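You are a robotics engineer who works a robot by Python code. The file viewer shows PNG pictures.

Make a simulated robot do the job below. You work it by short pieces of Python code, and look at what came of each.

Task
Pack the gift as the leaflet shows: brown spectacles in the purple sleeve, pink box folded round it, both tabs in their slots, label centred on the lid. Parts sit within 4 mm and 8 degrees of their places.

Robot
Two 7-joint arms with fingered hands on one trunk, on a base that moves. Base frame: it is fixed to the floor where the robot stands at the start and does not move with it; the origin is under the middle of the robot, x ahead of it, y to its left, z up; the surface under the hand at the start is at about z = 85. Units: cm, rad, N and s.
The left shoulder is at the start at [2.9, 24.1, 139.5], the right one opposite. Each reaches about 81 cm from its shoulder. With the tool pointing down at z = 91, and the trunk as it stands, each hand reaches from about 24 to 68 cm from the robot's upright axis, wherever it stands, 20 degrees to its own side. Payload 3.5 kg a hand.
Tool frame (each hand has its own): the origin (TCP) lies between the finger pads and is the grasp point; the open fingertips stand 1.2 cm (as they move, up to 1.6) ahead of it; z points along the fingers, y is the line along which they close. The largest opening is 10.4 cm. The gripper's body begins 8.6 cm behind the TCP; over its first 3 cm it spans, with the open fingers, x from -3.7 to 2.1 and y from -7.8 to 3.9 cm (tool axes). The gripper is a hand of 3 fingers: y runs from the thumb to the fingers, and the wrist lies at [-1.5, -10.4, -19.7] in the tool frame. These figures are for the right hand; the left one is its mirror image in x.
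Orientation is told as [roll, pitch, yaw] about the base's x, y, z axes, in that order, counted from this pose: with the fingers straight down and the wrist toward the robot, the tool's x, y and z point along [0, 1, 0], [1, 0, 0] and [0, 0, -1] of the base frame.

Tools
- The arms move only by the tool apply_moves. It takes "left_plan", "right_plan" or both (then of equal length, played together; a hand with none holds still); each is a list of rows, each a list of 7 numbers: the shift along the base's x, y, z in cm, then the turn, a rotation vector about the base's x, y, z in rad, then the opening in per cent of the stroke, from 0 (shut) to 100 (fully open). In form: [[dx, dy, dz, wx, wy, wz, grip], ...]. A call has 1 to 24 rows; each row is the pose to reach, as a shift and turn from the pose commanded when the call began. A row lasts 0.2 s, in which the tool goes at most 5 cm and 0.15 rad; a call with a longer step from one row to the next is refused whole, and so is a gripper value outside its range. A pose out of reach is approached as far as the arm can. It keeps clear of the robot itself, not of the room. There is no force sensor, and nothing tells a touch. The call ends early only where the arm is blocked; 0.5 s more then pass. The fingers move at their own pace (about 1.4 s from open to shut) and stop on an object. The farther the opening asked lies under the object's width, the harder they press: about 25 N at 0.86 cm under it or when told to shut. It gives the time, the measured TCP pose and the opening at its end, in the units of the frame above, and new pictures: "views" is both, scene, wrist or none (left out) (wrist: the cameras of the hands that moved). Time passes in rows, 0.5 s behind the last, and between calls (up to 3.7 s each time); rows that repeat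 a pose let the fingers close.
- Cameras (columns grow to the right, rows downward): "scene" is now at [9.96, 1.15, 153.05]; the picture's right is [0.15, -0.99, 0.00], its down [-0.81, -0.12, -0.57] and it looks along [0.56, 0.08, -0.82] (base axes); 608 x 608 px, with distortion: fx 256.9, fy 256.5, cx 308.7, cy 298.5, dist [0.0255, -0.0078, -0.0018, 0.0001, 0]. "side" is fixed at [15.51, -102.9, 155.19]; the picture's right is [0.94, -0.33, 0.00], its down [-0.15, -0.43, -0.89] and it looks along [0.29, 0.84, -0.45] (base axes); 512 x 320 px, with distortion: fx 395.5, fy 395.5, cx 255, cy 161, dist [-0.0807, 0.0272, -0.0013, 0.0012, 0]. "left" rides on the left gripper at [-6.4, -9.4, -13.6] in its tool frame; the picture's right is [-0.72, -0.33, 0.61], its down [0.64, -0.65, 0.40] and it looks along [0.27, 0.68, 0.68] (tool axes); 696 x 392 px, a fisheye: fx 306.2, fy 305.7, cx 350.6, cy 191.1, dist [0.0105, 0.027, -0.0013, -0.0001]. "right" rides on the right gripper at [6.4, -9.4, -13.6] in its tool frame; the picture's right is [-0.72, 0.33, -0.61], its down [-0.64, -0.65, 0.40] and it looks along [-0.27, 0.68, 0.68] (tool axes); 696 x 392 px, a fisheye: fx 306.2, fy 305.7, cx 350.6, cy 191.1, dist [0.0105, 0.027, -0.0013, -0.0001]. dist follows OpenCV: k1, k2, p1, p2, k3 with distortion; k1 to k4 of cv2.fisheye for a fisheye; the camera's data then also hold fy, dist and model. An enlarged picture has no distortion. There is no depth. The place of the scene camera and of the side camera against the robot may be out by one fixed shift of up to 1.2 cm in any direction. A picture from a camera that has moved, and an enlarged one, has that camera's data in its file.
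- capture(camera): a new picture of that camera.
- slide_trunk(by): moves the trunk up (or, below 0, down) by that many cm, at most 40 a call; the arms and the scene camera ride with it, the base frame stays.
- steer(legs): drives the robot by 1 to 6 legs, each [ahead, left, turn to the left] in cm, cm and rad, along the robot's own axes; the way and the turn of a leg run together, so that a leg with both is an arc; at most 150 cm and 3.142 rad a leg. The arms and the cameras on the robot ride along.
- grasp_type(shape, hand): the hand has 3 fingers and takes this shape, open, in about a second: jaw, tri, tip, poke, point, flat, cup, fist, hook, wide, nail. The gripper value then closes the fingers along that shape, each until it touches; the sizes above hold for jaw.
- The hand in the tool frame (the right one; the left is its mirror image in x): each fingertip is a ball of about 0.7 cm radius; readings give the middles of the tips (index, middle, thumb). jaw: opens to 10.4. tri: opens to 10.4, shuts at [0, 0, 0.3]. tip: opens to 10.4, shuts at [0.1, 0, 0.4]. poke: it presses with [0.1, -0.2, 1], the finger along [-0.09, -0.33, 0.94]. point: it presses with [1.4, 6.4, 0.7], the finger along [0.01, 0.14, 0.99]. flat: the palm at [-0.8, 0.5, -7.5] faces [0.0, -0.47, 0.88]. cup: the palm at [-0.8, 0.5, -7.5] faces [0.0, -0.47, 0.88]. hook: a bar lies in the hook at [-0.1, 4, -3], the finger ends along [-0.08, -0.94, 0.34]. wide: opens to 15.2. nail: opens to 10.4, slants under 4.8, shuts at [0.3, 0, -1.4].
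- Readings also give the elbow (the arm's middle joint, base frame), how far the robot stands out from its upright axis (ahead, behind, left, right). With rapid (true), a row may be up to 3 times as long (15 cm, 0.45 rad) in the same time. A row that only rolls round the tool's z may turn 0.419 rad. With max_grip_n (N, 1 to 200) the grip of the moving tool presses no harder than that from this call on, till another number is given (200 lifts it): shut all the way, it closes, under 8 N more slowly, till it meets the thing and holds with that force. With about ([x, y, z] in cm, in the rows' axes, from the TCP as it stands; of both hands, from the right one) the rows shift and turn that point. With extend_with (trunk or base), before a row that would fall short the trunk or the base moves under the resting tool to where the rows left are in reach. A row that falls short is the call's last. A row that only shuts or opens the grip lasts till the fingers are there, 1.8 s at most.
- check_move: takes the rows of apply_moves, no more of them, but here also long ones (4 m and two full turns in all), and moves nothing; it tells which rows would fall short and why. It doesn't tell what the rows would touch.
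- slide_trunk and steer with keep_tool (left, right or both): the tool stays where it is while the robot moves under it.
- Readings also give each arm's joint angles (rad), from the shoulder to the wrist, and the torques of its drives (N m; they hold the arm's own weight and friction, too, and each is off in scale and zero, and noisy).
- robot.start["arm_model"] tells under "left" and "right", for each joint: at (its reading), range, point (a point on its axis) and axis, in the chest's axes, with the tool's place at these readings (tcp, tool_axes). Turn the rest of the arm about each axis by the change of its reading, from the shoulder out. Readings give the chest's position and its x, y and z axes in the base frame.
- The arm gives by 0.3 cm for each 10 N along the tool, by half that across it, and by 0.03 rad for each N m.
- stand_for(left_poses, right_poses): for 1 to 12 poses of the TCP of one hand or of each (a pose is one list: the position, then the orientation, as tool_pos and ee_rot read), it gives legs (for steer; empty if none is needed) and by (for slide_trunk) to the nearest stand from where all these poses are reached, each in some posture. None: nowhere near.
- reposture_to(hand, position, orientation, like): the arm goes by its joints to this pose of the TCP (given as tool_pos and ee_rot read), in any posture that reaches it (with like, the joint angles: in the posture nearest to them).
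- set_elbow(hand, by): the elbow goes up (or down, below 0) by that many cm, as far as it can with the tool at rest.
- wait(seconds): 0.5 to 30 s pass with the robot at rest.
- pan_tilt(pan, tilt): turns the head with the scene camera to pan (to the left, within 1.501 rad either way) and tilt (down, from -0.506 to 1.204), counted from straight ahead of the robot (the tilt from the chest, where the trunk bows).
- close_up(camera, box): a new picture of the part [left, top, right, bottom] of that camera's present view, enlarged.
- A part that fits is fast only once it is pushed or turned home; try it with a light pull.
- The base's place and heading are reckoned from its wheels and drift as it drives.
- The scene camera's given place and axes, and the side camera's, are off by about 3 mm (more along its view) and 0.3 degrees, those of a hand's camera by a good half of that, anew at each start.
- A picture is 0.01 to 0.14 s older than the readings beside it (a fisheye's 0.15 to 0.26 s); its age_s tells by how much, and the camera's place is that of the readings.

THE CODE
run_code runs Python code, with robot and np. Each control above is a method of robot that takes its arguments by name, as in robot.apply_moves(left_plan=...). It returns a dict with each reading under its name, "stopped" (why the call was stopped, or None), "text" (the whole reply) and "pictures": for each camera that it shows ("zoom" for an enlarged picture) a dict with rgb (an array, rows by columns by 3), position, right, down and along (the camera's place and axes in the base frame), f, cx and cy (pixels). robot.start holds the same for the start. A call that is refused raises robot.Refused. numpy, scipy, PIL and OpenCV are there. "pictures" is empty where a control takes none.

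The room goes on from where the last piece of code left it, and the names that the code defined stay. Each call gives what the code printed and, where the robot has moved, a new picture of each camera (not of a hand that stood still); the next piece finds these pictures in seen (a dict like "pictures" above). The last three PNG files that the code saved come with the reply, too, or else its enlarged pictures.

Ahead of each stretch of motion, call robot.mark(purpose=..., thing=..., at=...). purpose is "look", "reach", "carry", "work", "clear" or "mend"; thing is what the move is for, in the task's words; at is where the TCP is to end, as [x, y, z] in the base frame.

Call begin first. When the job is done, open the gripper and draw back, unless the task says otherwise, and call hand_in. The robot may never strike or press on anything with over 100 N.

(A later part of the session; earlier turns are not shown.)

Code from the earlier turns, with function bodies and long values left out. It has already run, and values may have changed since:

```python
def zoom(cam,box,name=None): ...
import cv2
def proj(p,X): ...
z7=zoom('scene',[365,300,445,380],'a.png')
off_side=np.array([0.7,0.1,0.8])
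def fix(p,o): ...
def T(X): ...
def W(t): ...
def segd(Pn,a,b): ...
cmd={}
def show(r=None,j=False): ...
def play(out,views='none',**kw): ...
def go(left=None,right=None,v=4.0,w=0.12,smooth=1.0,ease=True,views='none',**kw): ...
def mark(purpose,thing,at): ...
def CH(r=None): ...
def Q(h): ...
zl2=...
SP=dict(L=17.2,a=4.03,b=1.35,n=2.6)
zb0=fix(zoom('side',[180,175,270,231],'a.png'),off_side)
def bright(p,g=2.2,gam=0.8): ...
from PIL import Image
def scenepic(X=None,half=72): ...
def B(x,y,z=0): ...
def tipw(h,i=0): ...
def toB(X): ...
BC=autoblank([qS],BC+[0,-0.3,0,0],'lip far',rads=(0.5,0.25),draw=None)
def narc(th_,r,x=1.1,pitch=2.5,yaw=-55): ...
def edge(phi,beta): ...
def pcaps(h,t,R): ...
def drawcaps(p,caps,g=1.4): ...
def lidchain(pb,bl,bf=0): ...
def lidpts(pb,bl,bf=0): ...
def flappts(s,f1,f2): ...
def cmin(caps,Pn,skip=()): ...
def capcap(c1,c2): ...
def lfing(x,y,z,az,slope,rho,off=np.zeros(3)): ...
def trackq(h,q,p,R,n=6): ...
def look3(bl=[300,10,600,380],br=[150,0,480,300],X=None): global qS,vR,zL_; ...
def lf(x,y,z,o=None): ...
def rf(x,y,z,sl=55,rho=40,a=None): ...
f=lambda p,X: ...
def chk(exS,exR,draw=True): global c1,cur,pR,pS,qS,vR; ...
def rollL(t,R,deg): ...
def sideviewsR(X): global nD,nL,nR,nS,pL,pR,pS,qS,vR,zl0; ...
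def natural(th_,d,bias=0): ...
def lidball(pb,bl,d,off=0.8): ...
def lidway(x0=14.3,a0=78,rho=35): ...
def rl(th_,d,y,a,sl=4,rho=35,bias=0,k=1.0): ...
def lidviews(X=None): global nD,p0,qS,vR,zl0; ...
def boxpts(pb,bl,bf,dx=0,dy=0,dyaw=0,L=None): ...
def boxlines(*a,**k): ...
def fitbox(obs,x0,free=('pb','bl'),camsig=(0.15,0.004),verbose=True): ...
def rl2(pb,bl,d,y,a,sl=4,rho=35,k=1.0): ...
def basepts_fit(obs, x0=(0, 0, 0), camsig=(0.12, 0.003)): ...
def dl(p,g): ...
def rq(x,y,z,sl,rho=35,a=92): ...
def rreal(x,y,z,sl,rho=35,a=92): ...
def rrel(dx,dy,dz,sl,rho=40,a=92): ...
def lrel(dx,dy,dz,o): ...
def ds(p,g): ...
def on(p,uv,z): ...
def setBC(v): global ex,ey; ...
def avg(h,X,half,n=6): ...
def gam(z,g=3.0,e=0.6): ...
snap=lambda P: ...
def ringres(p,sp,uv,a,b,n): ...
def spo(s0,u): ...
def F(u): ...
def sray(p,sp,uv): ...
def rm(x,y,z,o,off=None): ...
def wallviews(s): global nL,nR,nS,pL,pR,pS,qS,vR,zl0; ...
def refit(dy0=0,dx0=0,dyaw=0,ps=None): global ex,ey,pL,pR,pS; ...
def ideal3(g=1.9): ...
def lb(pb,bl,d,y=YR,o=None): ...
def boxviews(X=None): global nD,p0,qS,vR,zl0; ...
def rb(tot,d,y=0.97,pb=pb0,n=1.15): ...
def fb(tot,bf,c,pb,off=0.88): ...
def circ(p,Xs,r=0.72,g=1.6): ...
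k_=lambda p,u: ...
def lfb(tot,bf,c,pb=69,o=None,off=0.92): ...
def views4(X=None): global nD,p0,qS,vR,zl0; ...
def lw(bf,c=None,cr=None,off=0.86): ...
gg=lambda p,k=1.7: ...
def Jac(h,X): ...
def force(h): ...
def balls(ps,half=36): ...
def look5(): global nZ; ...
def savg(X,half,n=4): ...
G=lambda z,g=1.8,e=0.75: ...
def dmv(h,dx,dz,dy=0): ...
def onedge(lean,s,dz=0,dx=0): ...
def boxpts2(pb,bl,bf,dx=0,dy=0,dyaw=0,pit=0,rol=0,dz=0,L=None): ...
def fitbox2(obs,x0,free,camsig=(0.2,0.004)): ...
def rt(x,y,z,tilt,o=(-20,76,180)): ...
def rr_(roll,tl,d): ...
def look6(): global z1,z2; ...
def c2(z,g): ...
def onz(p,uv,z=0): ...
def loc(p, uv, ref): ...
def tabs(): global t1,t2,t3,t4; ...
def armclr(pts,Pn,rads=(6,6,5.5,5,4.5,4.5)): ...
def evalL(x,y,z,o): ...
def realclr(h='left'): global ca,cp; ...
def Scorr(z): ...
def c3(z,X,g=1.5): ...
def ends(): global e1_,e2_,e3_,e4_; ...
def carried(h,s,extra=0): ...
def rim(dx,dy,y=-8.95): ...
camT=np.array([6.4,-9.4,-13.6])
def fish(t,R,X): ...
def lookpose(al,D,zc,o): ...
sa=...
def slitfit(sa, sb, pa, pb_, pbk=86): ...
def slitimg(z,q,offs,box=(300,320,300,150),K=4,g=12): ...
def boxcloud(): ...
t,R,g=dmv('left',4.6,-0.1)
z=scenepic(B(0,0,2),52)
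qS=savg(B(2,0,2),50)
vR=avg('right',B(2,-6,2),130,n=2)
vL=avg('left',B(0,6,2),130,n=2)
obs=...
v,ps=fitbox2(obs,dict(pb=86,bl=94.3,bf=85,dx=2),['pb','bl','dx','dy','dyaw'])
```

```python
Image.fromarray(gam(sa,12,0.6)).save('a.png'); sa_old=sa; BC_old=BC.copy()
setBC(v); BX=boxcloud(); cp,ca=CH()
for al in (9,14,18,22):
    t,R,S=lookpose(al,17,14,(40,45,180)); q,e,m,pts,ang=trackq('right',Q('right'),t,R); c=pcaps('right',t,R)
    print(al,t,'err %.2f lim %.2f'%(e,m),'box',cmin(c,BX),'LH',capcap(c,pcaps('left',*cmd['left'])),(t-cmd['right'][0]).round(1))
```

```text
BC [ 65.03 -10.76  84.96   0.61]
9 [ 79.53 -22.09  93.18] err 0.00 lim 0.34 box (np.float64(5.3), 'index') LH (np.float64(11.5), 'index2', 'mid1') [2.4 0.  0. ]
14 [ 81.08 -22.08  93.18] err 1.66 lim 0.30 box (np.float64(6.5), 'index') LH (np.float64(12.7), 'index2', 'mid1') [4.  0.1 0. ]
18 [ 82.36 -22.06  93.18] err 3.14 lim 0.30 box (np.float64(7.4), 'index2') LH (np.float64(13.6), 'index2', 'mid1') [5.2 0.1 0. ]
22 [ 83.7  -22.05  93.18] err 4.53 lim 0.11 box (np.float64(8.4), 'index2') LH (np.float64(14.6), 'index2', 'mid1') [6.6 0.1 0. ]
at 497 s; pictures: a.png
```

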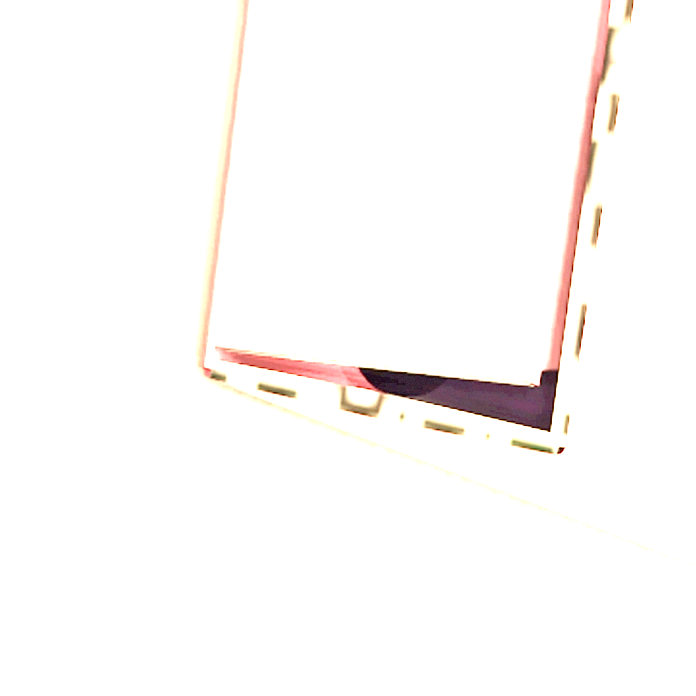

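```python
print(camT)
camA=np.array([-0.27,0.68,0.68]); camR=np.array([-0.72,0.33,-0.61]); camD=np.array([-0.64,-0.65,0.40])
res=[]
for al in (15,):
  for D,zc in((17,14),(15,13)):
    for az in (20,30,40,50):
      for sl in (35,45,55):
        for rho in (160,180,200):
            t,R,S=lookpose(al,D,zc,(az,sl,rho)); C=t+R@camT; d=R.T@(S-C); d/=np.linalg.norm(d)
            thx=np.degrees(np.arccos(d@camA)); rr=np.radians(thx)*306; dd=np.array([d@camR,d@camD]); uv=np.array([350,191])+rr*dd/np.linalg.norm(dd)
            if not(60<uv[0]<640 and 35<uv[1]<355): continue
            q,e,m,pts,ang=trackq('right',Q('right'),t,R,n=3); c=pcaps('right',t,R)
            occ=min(segd(np.linspace(C+0.25*(S-C),S,10),a,b)-r for n,a,b,r in c if n not in('cam','mount'))
            if e<0.05: res.append((round(ang),al,D,zc,az,sl,rho,uv.round(),round(m,2),cmin(c,BX)[0],capcap(c,pcaps('left',*cmd['left']))[0],round(occ,1)))
for r in sorted(res,key=lambda r:r[0])[:20]: print(r)
```

```text
[  6.4  -9.4 -13.6]
(23, 15, 17, 14, 40, 35, 160, array([351.,  73.]), np.float64(0.24), np.float64(3.9), np.float64(11.1), np.float64(3.8))
(23, 15, 15, 13, 40, 35, 160, array([346.,  71.]), np.float64(0.24), np.float64(2.8), np.float64(9.1), np.float64(4.1))
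(28, 15, 17, 14, 50, 45, 160, array([347., 146.]), np.float64(0.15), np.float64(-0.5), np.float64(10.4), np.float64(0.7))
(28, 15, 15, 13, 50, 45, 160, array([342., 144.]), np.float64(0.13), np.float64(-0.7), np.float64(8.4), np.float64(1.2))
(29, 15, 17, 14, 50, 35, 160, array([330., 112.]), np.float64(0.12), np.float64(1.7), np.float64(10.3), np.float64(3.2))
(29, 15, 15, 13, 50, 35, 160, array([325., 110.]), np.float64(0.13), np.float64(0.6), np.float64(8.2), np.float64(3.4))
at 497 s; pictures: none, as the robot has not moved
```

```python
t,R,S=lookpose(15,17,14,(40,35,160))
mark('look','purple sleeve in the pink box',t)
go(right=[(t,R,100)],v=2.5,w=0.1)
sa=avg('right',B(4.77,-9.75,1.6),30,n=12); sb=avg('right',B(2,-6,2),100,n=2)
Image.fromarray(np.hstack([G(sa,3.0,0.6),G(sb,2.2)])).save('a.png'); Image.fromarray(gam(sa,12,0.6)).save('b.png')
```

```text
t 499.0 stopped None base [ 10.6  -22.55] 7.9 chest z 126.62
  left [62.36 -5.3  87.63] [-104.73   -9.45    5.27] w 9.6 err [-0.08  0.05 -0.09] 0.009 elb [ 39.82  12.83 118.25]
  right [ 79.53 -21.31  93.5 ] [134.76 -20.8  -56.32] w 9.6 err [-0.02 -0.03  0.03] 0.005 elb [ 47.13 -46.48 114.88]
at 499 s; pictures: scene, right, side, a.png, b.png
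```

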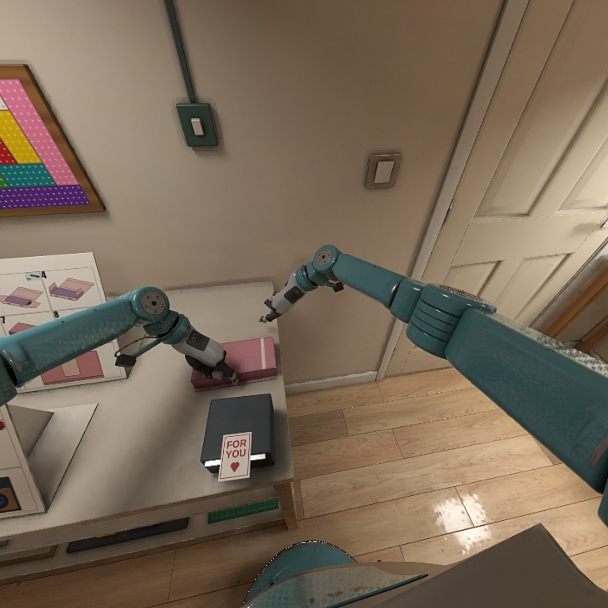

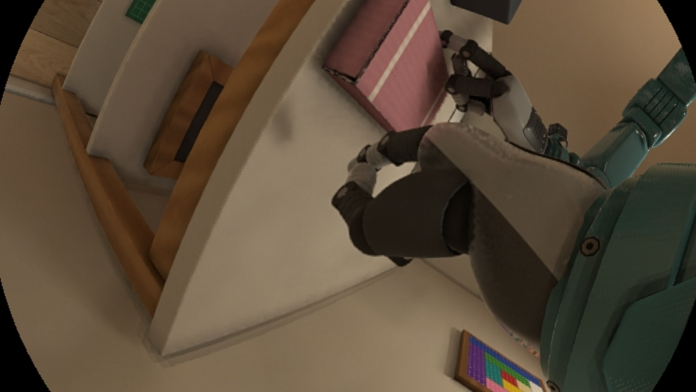

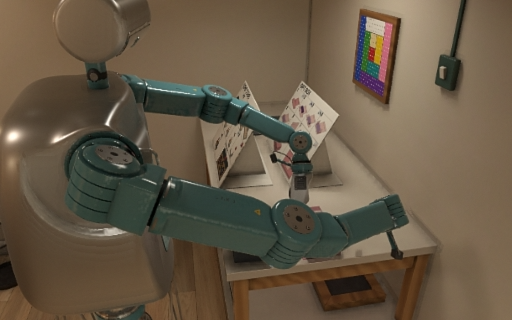

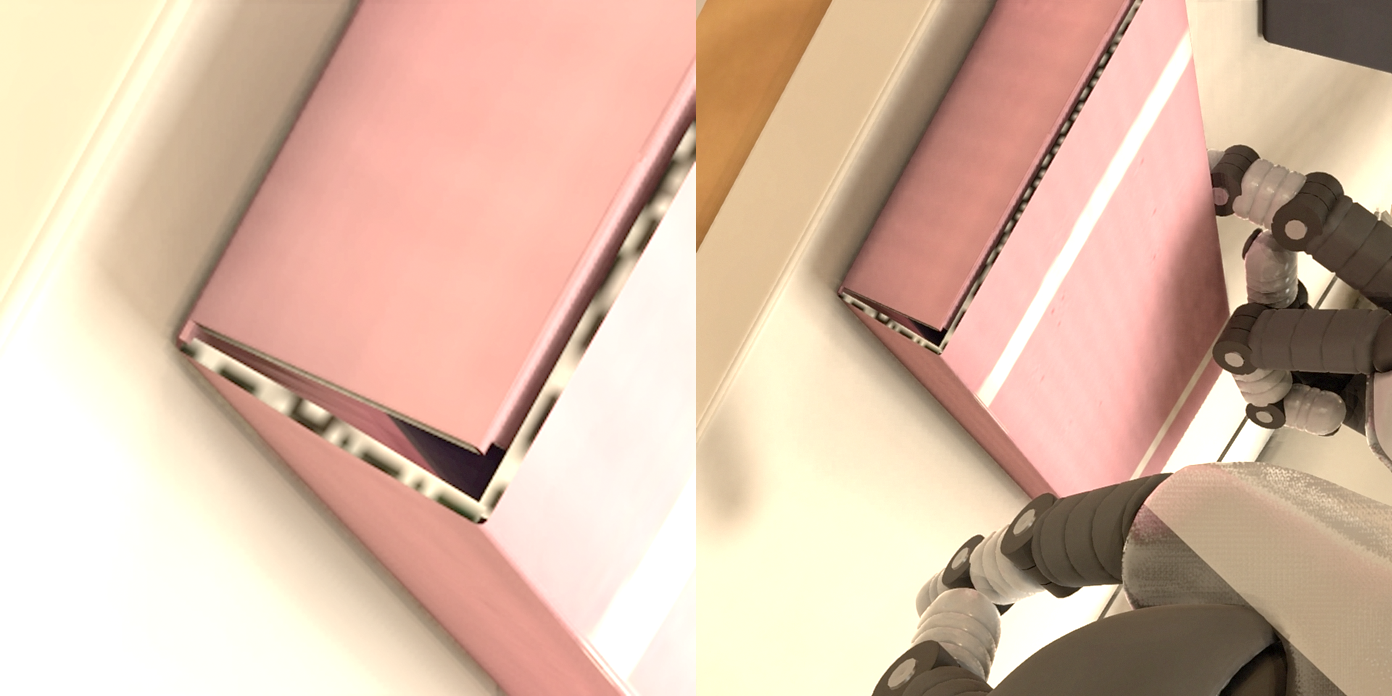

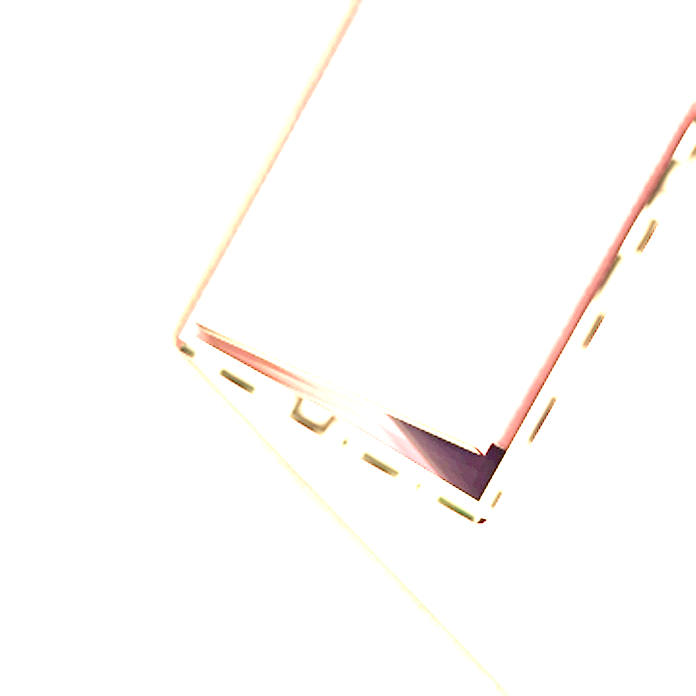

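```python
Image.fromarray(cv2.resize(gam(sa,5,0.6)[300:560,150:550],None,fx=3.4,fy=3.4,interpolation=cv2.INTER_CUBIC)).save('a.png')
sb=avg('right',B(2,-4,2),120,n=3); Image.fromarray(cv2.resize(gam(sb,2.2,0.7),None,fx=2,fy=2,interpolation=cv2.INTER_CUBIC)).save('b.png')
```

```text
at 499 s; pictures: a.png, b.png
```

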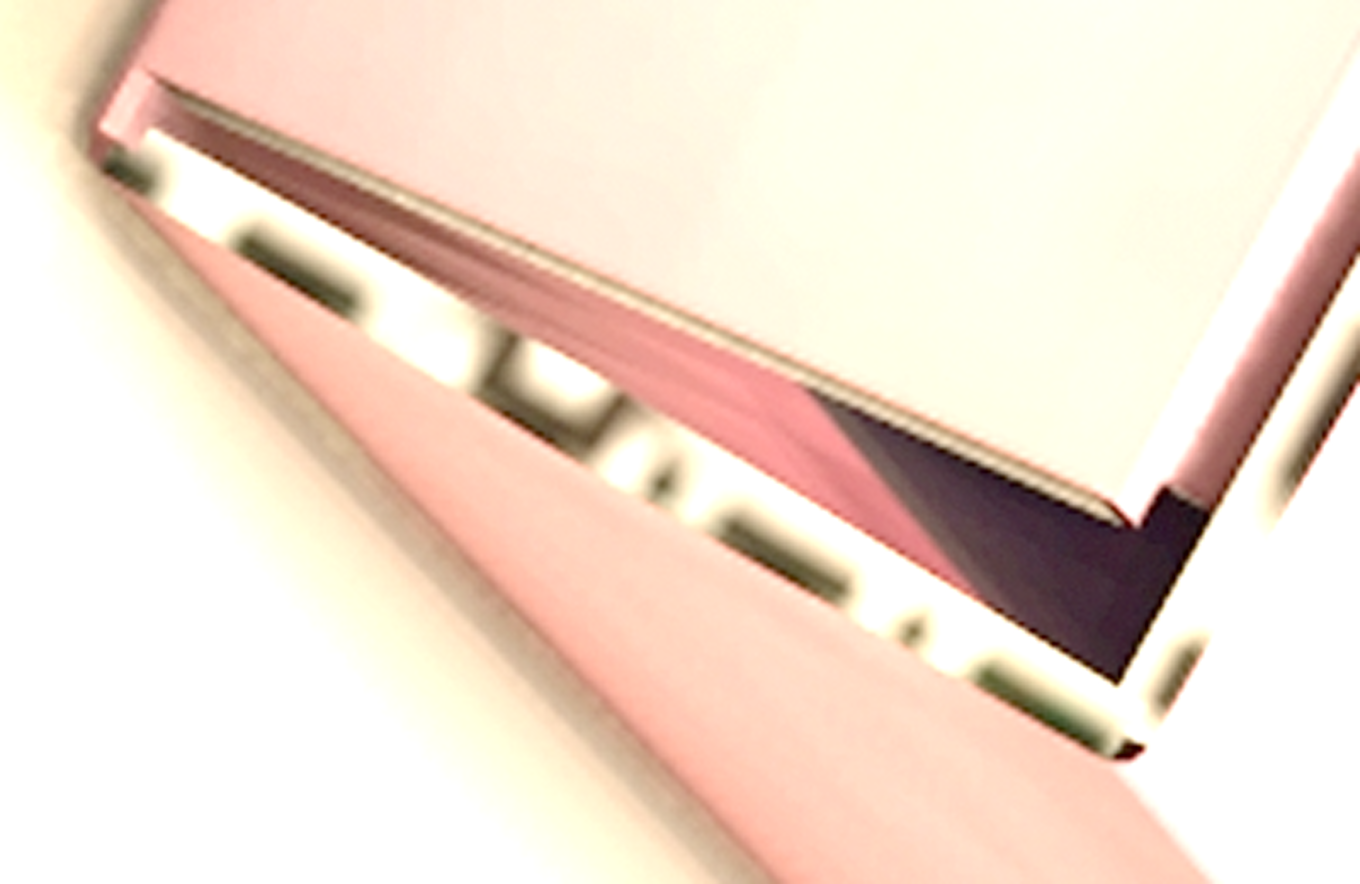

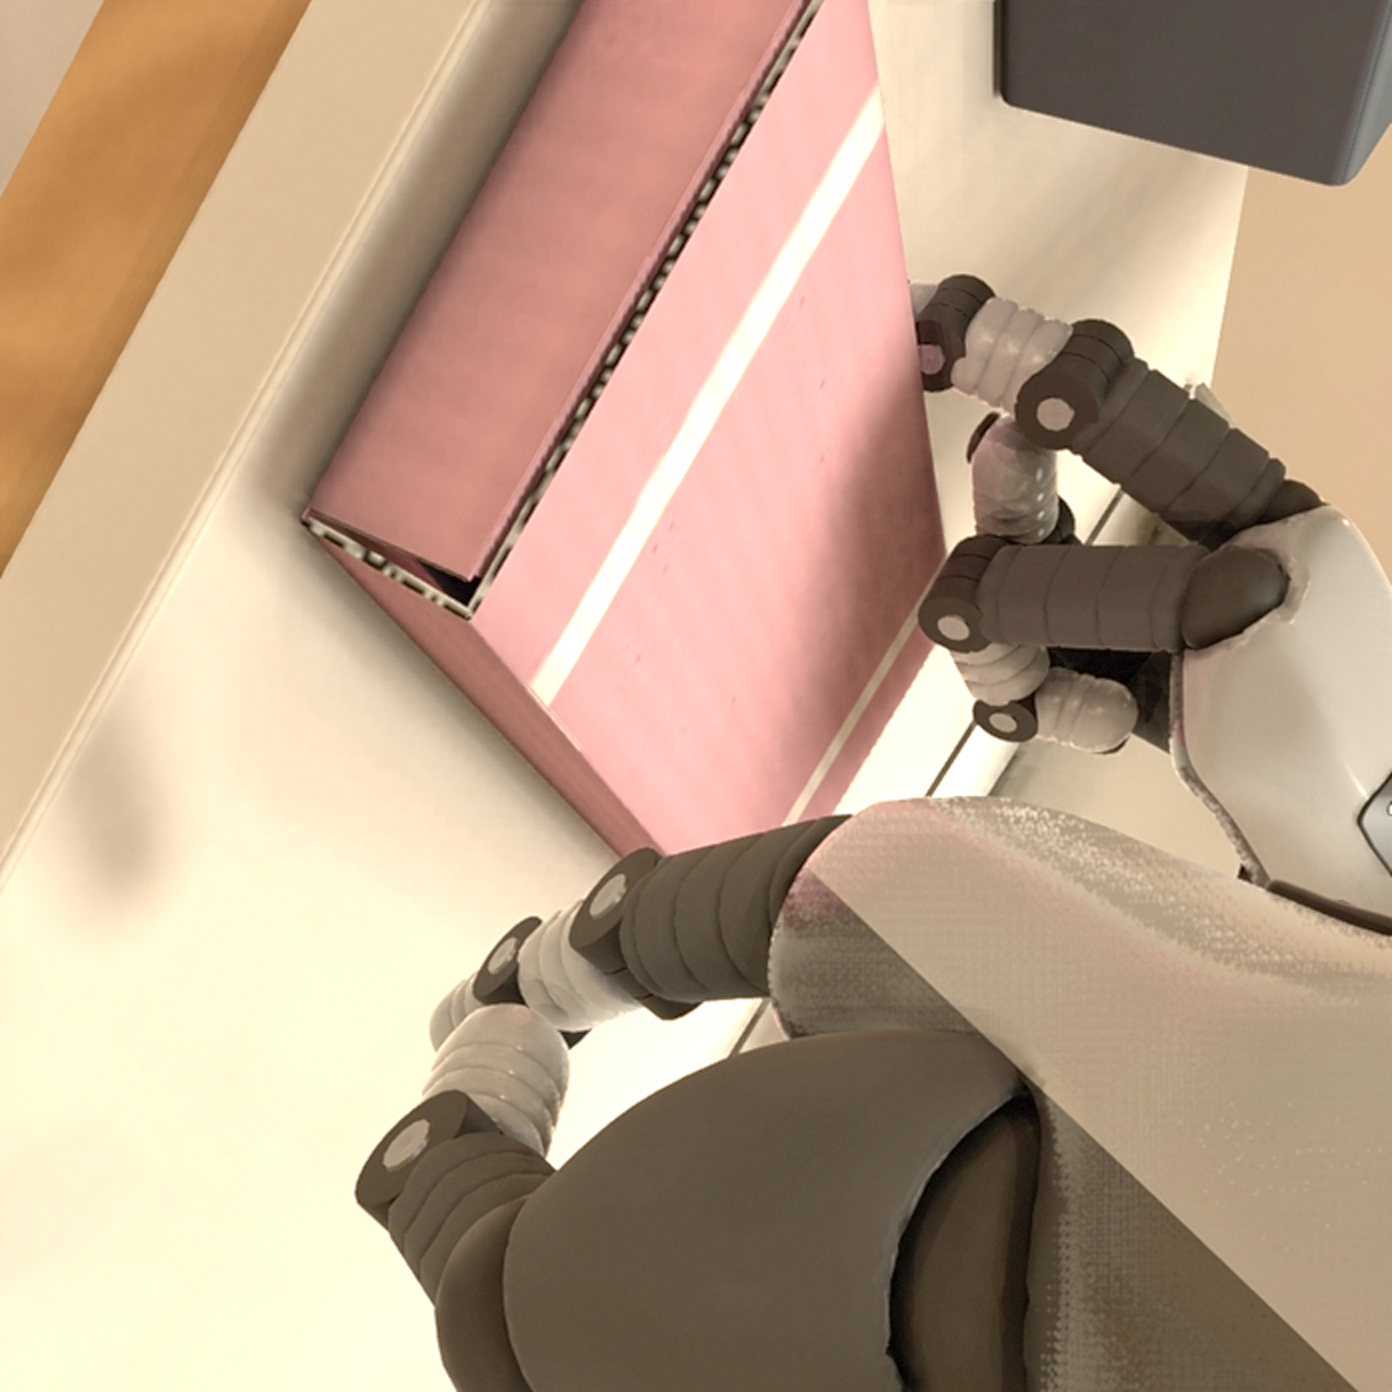

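```python
c34=lambda u,v:(150+(u+.5)/3.4-.5,300+(v+.5)/3.4-.5)
cam,pb=slitfit(sa,sb,{'bR':c34(97,172),'lR':c34(1135,765),'w0':c34(148,68)},{'bR':(151,261.5),'lR':(236,310),'fL':(473,275)},87)
def rayB(q,uv):
    d=np.array(q['along'])+np.array(q['right'])*(uv[0]-q['cx'])/q['f']+np.array(q['down'])*(uv[1]-q['cy'])/q['f']
    o=toB(T(q['position'])); return o,toB(T(np.array(q['position'])+d))-o
def sil_dx(q,uv):
    o,d=rayB(q,uv); a=np.linspace(-np.pi/2,np.pi/2,2001)
    X=SP['a']*abs(np.cos(a))**(2/SP['n']); Z=SP['b']*(1+np.sign(np.sin(a))*abs(np.sin(a))**(2/SP['n']))
    s=(Z-o[2])/d[2]; xr=o[0]+s*d[0]; k=np.argmin(xr-X); return round((xr-X)[k],3),(o+s[k]*d).round(2)
print(toB(T(cam['position'])))
for uv in (c34(805,388),c34(895,497),c34(985,600)): print(sil_dx(cam,uv))
slitimg(sa,cam,[(0.48,-0.05),(0.2,-0.05),(0,-0.05)],box=(160,300,340,240),K=4,g=5)
```

```text
[-0.98 -0.68 -0.43  0.03  0.02 -0.06 85.83] [-0.1 -1.   0.3 -1.5  0.   0.7 -0.6 -0.3 -0.6 -0.7  1.   6.5]
[  8.48 -27.47  13.74]
(np.float64(0.155), array([ 4.37, -8.27,  0.98]))
(np.float64(0.18), array([ 4.4 , -7.69,  0.98]))
(np.float64(0.196), array([ 4.41, -7.09,  0.98]))
at 499 s; pictures: a.png
```

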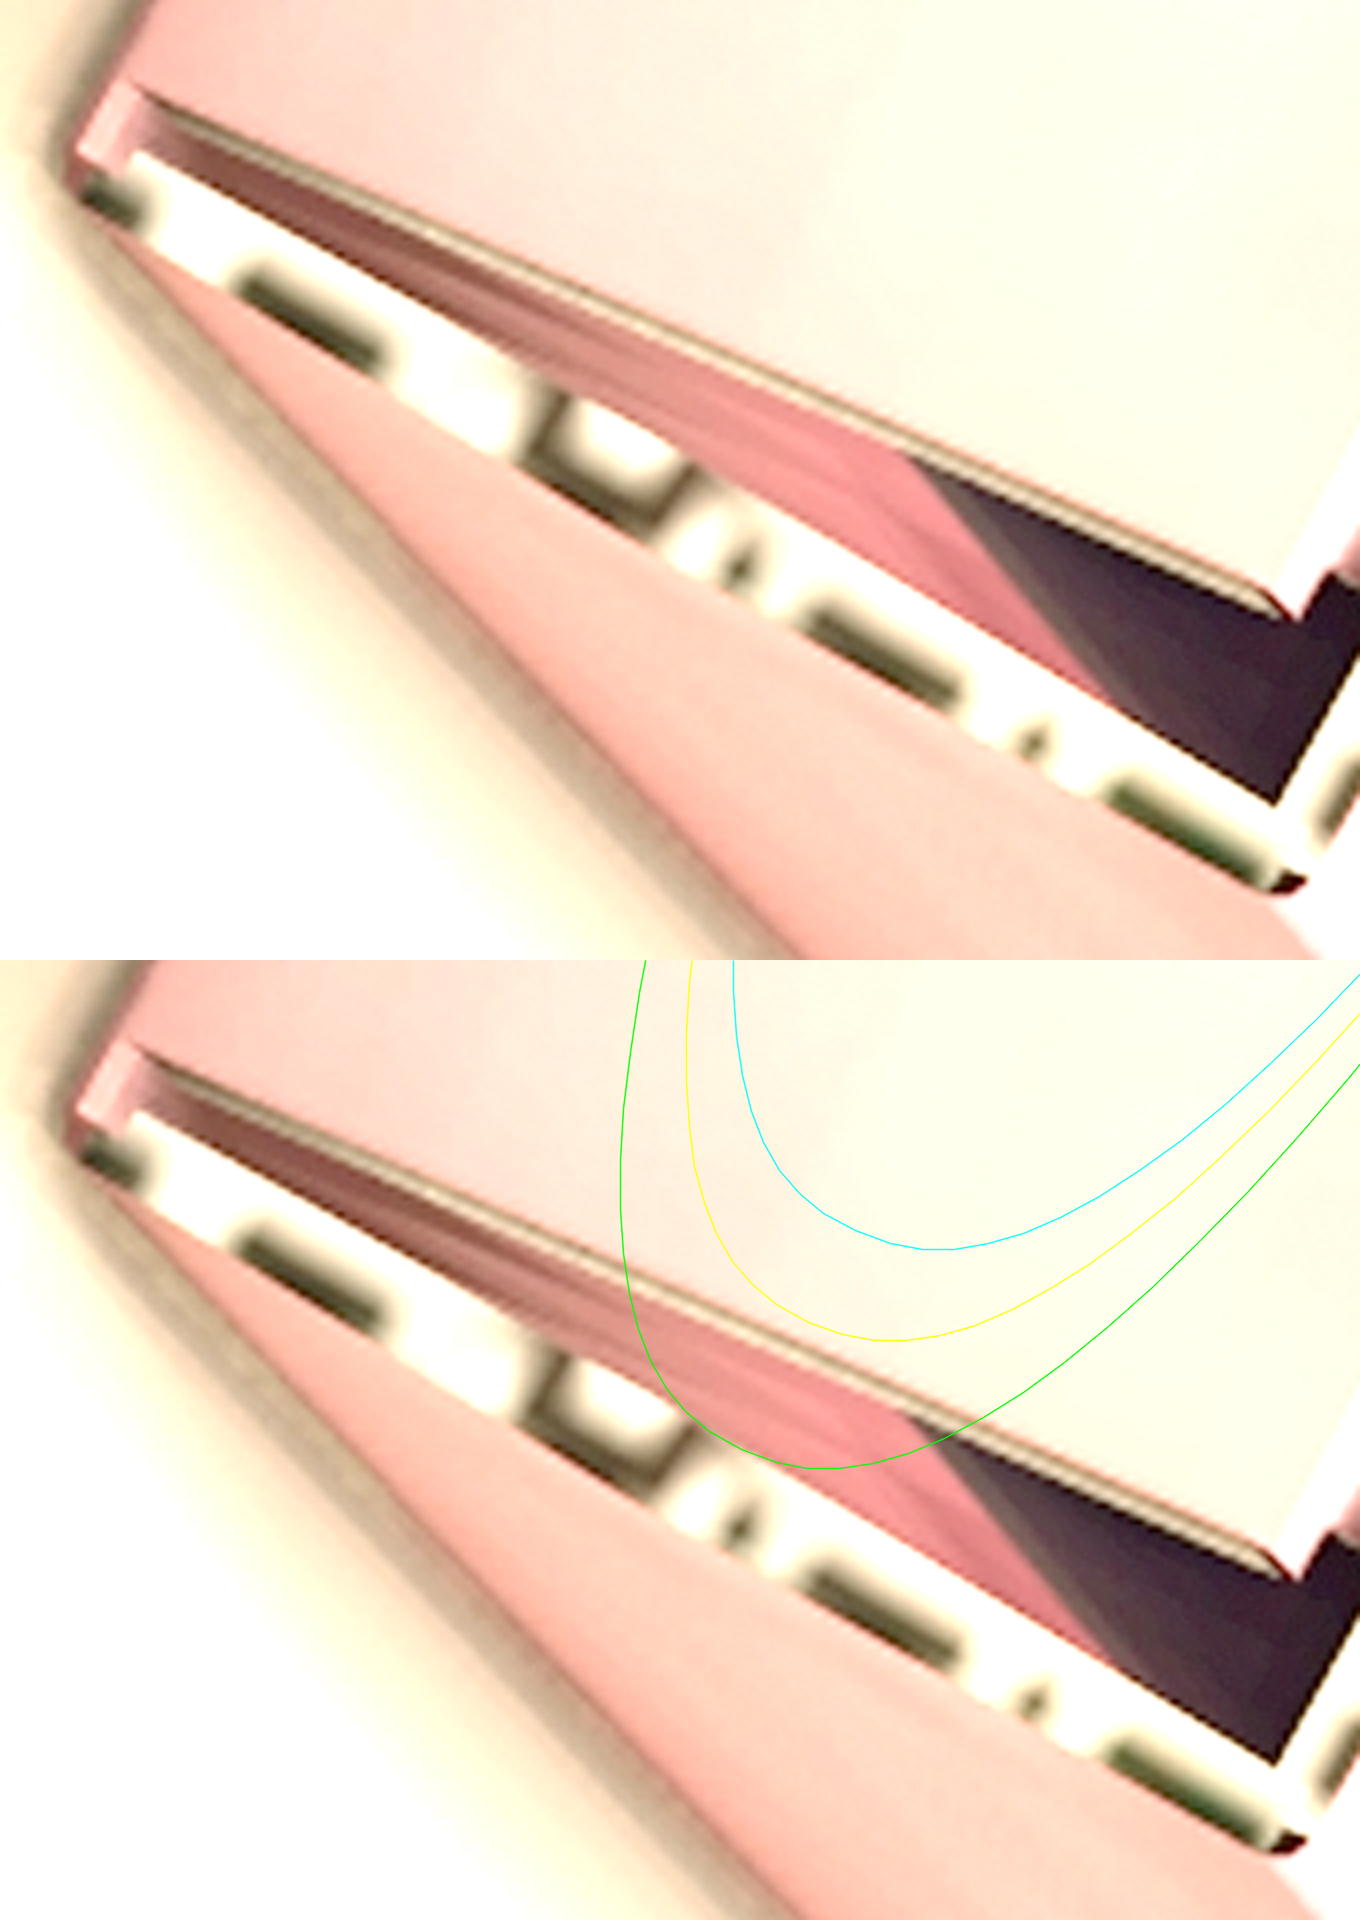

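```python
cam,pb=slitfit(sa,sb,{'bR':c34(97,172),'lR':c34(1135,765),'w0':c34(148,68)},{'bR':(151,261.5),'lR':(236,310)},87)
print(toB(T(cam['position'])))
for uv in (c34(805,388),c34(895,497),c34(985,600)): print(sil_dx(cam,uv))
# also the left hand's view of the front-left corner
e3_=avg('left',B(-4.8,9.7,1.6),30,n=8); e5_=avg('left',B(4.8,9.7,2.6),30,n=8)
Image.fromarray(np.hstack([G(e3_,4,0.6),G(e5_,4,0.6)])).save('a.png')
```

```text
[-0.2   0.07 -0.23 -0.    0.    0.   86.25] [ 0.  -0.7  0.1 -0.3  0.6  0.9 -0.5 -0.1 -0.7  0. ]
[  9.14 -26.62  13.94]
(np.float64(0.085), array([ 4.3 , -8.37,  0.96]))
(np.float64(0.081), array([ 4.29, -7.82,  0.96]))
(np.float64(0.068), array([ 4.28, -7.25,  0.96]))
at 499 s; pictures: a.png
```

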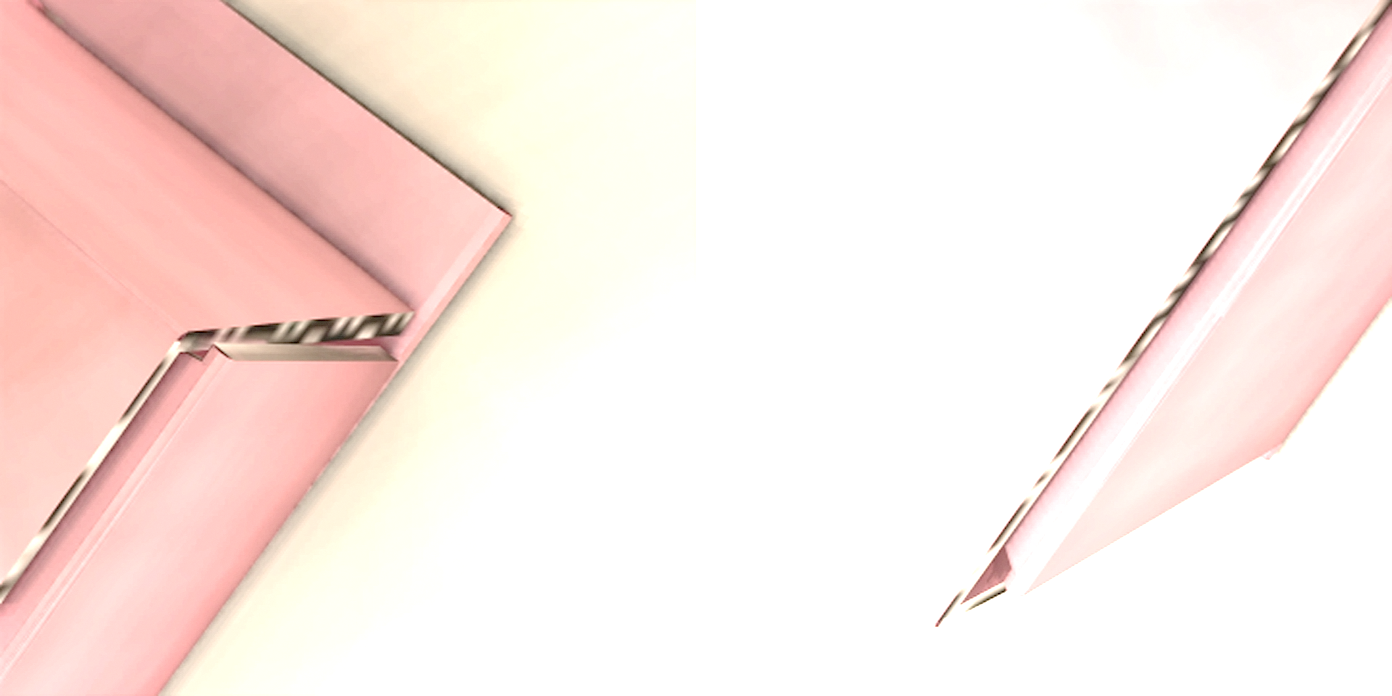

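```python
zl=savg(np.array([42,-13,91.9]),34); Image.fromarray(cv2.resize(gam(zl,1.3,0.8),None,fx=2,fy=2,interpolation=cv2.INTER_CUBIC)).save('a.png')
p0=fix(robot.capture(camera='side')['pictures']['side'],off_side); u=proj(p0,W(np.array([42,-13,91.9])))[0]; print(u)
nD=fix(zoom('side',[int(u[0]-48),int(u[1]-30),int(u[0]+48),int(u[1]+30)]),off_side); Image.fromarray(bright(nD,1.6)).resize((1024,640),Image.BICUBIC).save('b.png')
z=zoom('scene',[0,250,150,400]); Image.fromarray(bright(z,1.3)).resize((1000,1000),Image.BICUBIC).save('c.png')
import glob; print(glob.glob('*.png'))
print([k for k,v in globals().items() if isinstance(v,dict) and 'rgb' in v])
```

```text
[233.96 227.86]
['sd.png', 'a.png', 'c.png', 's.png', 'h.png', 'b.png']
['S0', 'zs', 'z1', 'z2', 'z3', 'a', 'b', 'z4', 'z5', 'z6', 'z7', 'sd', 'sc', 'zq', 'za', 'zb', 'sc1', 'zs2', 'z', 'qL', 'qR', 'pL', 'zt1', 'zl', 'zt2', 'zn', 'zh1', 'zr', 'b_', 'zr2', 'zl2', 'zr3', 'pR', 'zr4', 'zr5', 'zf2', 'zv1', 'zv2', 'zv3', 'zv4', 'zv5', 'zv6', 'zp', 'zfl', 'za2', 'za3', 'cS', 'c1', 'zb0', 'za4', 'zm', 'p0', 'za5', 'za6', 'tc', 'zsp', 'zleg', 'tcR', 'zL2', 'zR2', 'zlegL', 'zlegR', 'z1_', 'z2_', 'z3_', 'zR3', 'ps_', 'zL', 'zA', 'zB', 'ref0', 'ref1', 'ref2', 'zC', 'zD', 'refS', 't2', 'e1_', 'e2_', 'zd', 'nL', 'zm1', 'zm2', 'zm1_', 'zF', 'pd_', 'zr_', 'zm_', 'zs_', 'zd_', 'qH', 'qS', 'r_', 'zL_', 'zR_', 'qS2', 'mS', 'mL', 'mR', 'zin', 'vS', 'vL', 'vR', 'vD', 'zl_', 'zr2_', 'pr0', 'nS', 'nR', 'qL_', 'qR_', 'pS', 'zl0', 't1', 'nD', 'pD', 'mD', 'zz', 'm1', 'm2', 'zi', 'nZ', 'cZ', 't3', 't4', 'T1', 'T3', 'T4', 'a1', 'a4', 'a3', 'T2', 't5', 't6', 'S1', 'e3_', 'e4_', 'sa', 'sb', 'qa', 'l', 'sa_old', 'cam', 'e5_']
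at 499 s; pictures: a.png, b.png, c.png
```

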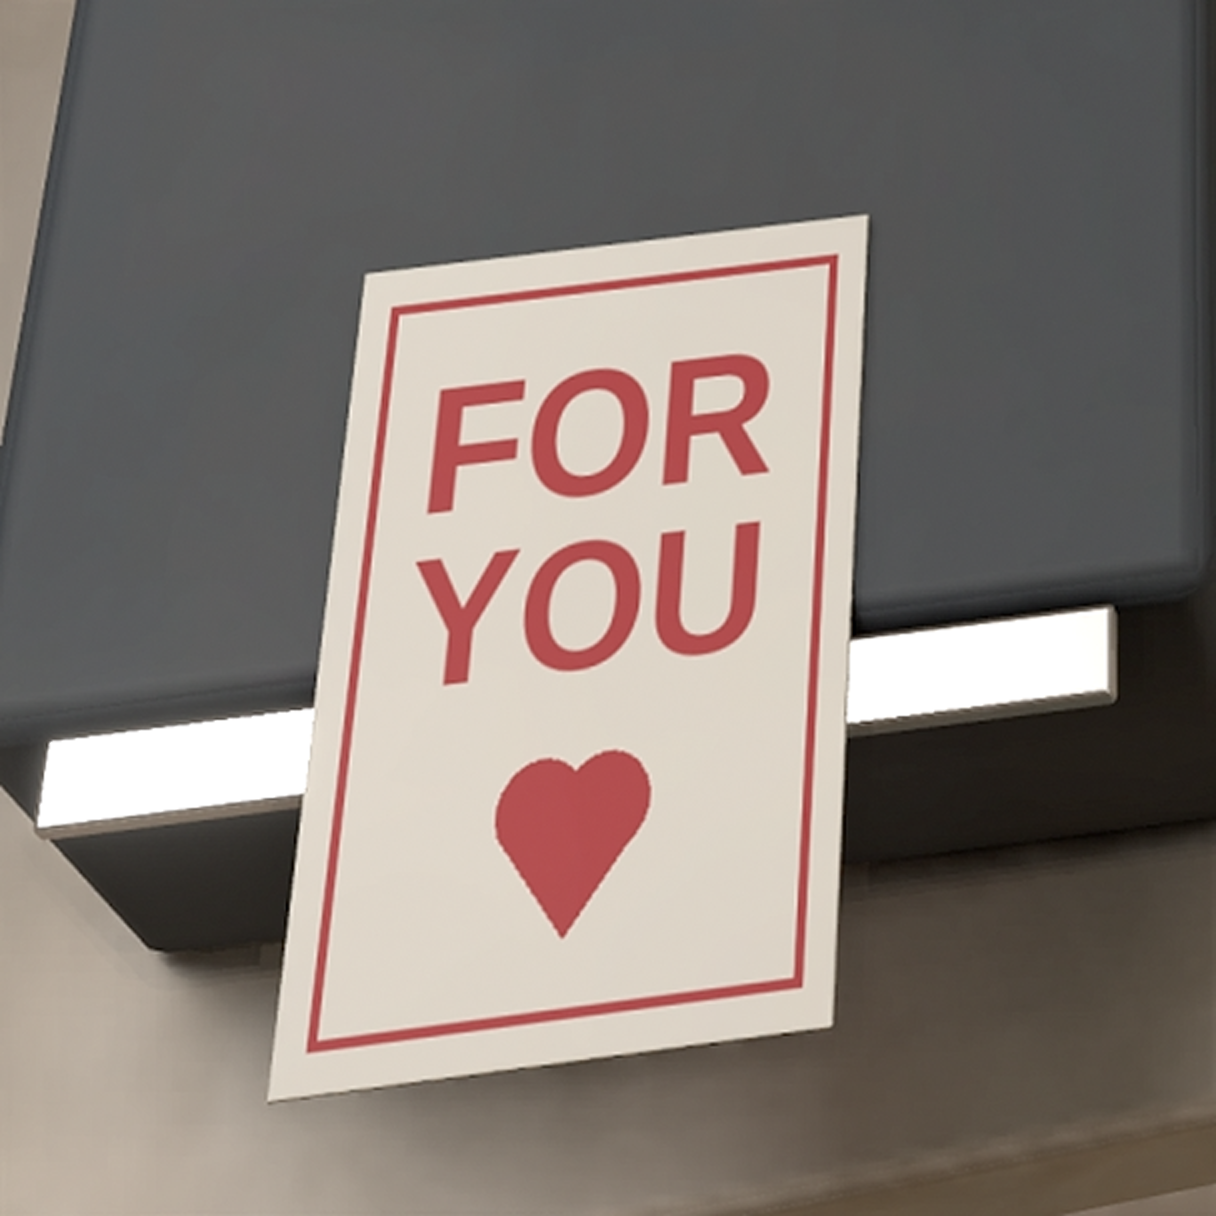

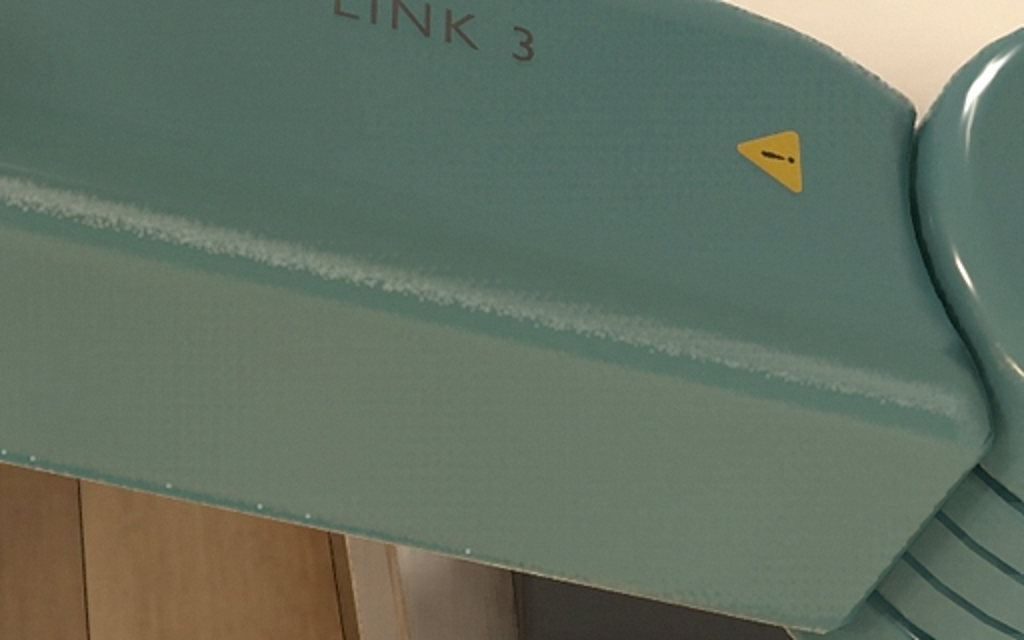

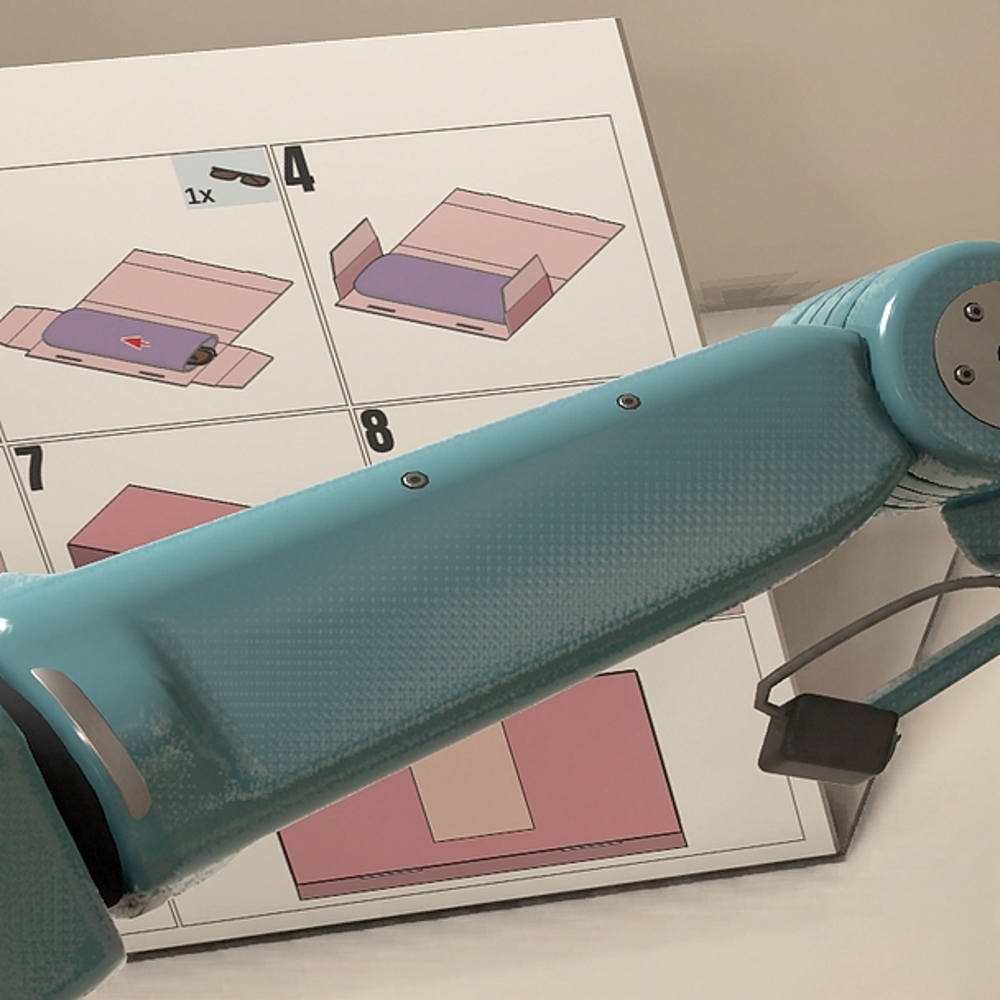

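```python
LC=[(268,1101),(833,1025),(868,214),(365,273)]
L0=np.array([42,-13,91.9])
names=[k for k,v in globals().items() if isinstance(v,dict) and 'rgb' in v and 'position' in v]
for k in names:
    p=globals()[k]
    try:
        u=proj(p,W(L0))[0]; H_,W_=p['rgb'].shape[:2]; C=T(p['position']); d=np.linalg.norm(C-L0)
        if 0<u[0]<W_ and 0<u[1]<H_ and (W(L0)-p['position'])@p['along']>0: print(k,u.round(),C.round(),'px/cm %.1f'%(p['f']/d))
    except Exception as e: pass
```

```text
a [236. 448.] [ 25. -23. 142.] px/cm 4.8
b [236. 225.] [ 31. -99. 155.] px/cm 3.7
z7 [314. 383.] [ 10.   3. 153.] px/cm 27.5
sd [234. 228.] [ 32. -99. 156.] px/cm 3.7
sc [405. 355.] [ 10.   3. 154.] px/cm 3.6
zq [474. 124.] [ 31. -99. 155.] px/cm 7.0
sc1 [557. 574.] [  6.   8. 154.] px/cm 3.4
zl [314. 310.] [ 26. -23. 143.] px/cm 42.6
zl2 [350.  96.] [ 43.  33. 131.] px/cm 17.1
zb0 [307. 300.] [ 32. -99. 156.] px/cm 20.8
p0 [234. 228.] [ 32. -99. 156.] px/cm 3.7
tcR [ 41. 267.] [  7. -10. -14.] px/cm 2.8
ps_ [238. 454.] [ 25. -23. 143.] px/cm 4.7
zA [282. 680.] [ 57.   6. 102.] px/cm 6.2
pd_ [236. 225.] [ 31. -99. 155.] px/cm 3.7
zs_ [437. 582.] [ 14.  -2. 135.] px/cm 23.0
nD [262. 163.] [ 32. -99. 156.] px/cm 19.3
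at 499 s; pictures: none, as the robot has not moved
```

```python
Image.fromarray(bright(zb0,1.5)).resize((zb0['rgb'].shape[1]*2,zb0['rgb'].shape[0]*2),Image.BICUBIC).save('a.png')
Image.fromarray(bright(z7,1.2)).resize((1216,1216),Image.BICUBIC).save('b.png')
Image.fromarray(bright(zl2,1.5)).resize((zl2['rgb'].shape[1]*2,zl2['rgb'].shape[0]*2),Image.BICUBIC).save('c.png')
print(zb0['rgb'].shape,z7['rgb'].shape,zl2['rgb'].shape)
P=[onz(zl,np.array(u)*696/1216,91.9-BC[2]) for u in LC]
print(np.array(P),[round(np.linalg.norm(P[i]-P[i-1]),2) for i in range(4)])
```

```text
(320, 512, 3) (608, 608, 3) (696, 696, 3)
[[ 38.55  -9.87  91.9 ]
 [ 38.27 -14.98  91.9 ]
 [ 45.4  -15.36  91.9 ]
 [ 45.69 -10.25  91.9 ]] [np.float64(7.15), np.float64(5.12), np.float64(7.14), np.float64(5.12)]
at 499 s; pictures: a.png, b.png, c.png
```

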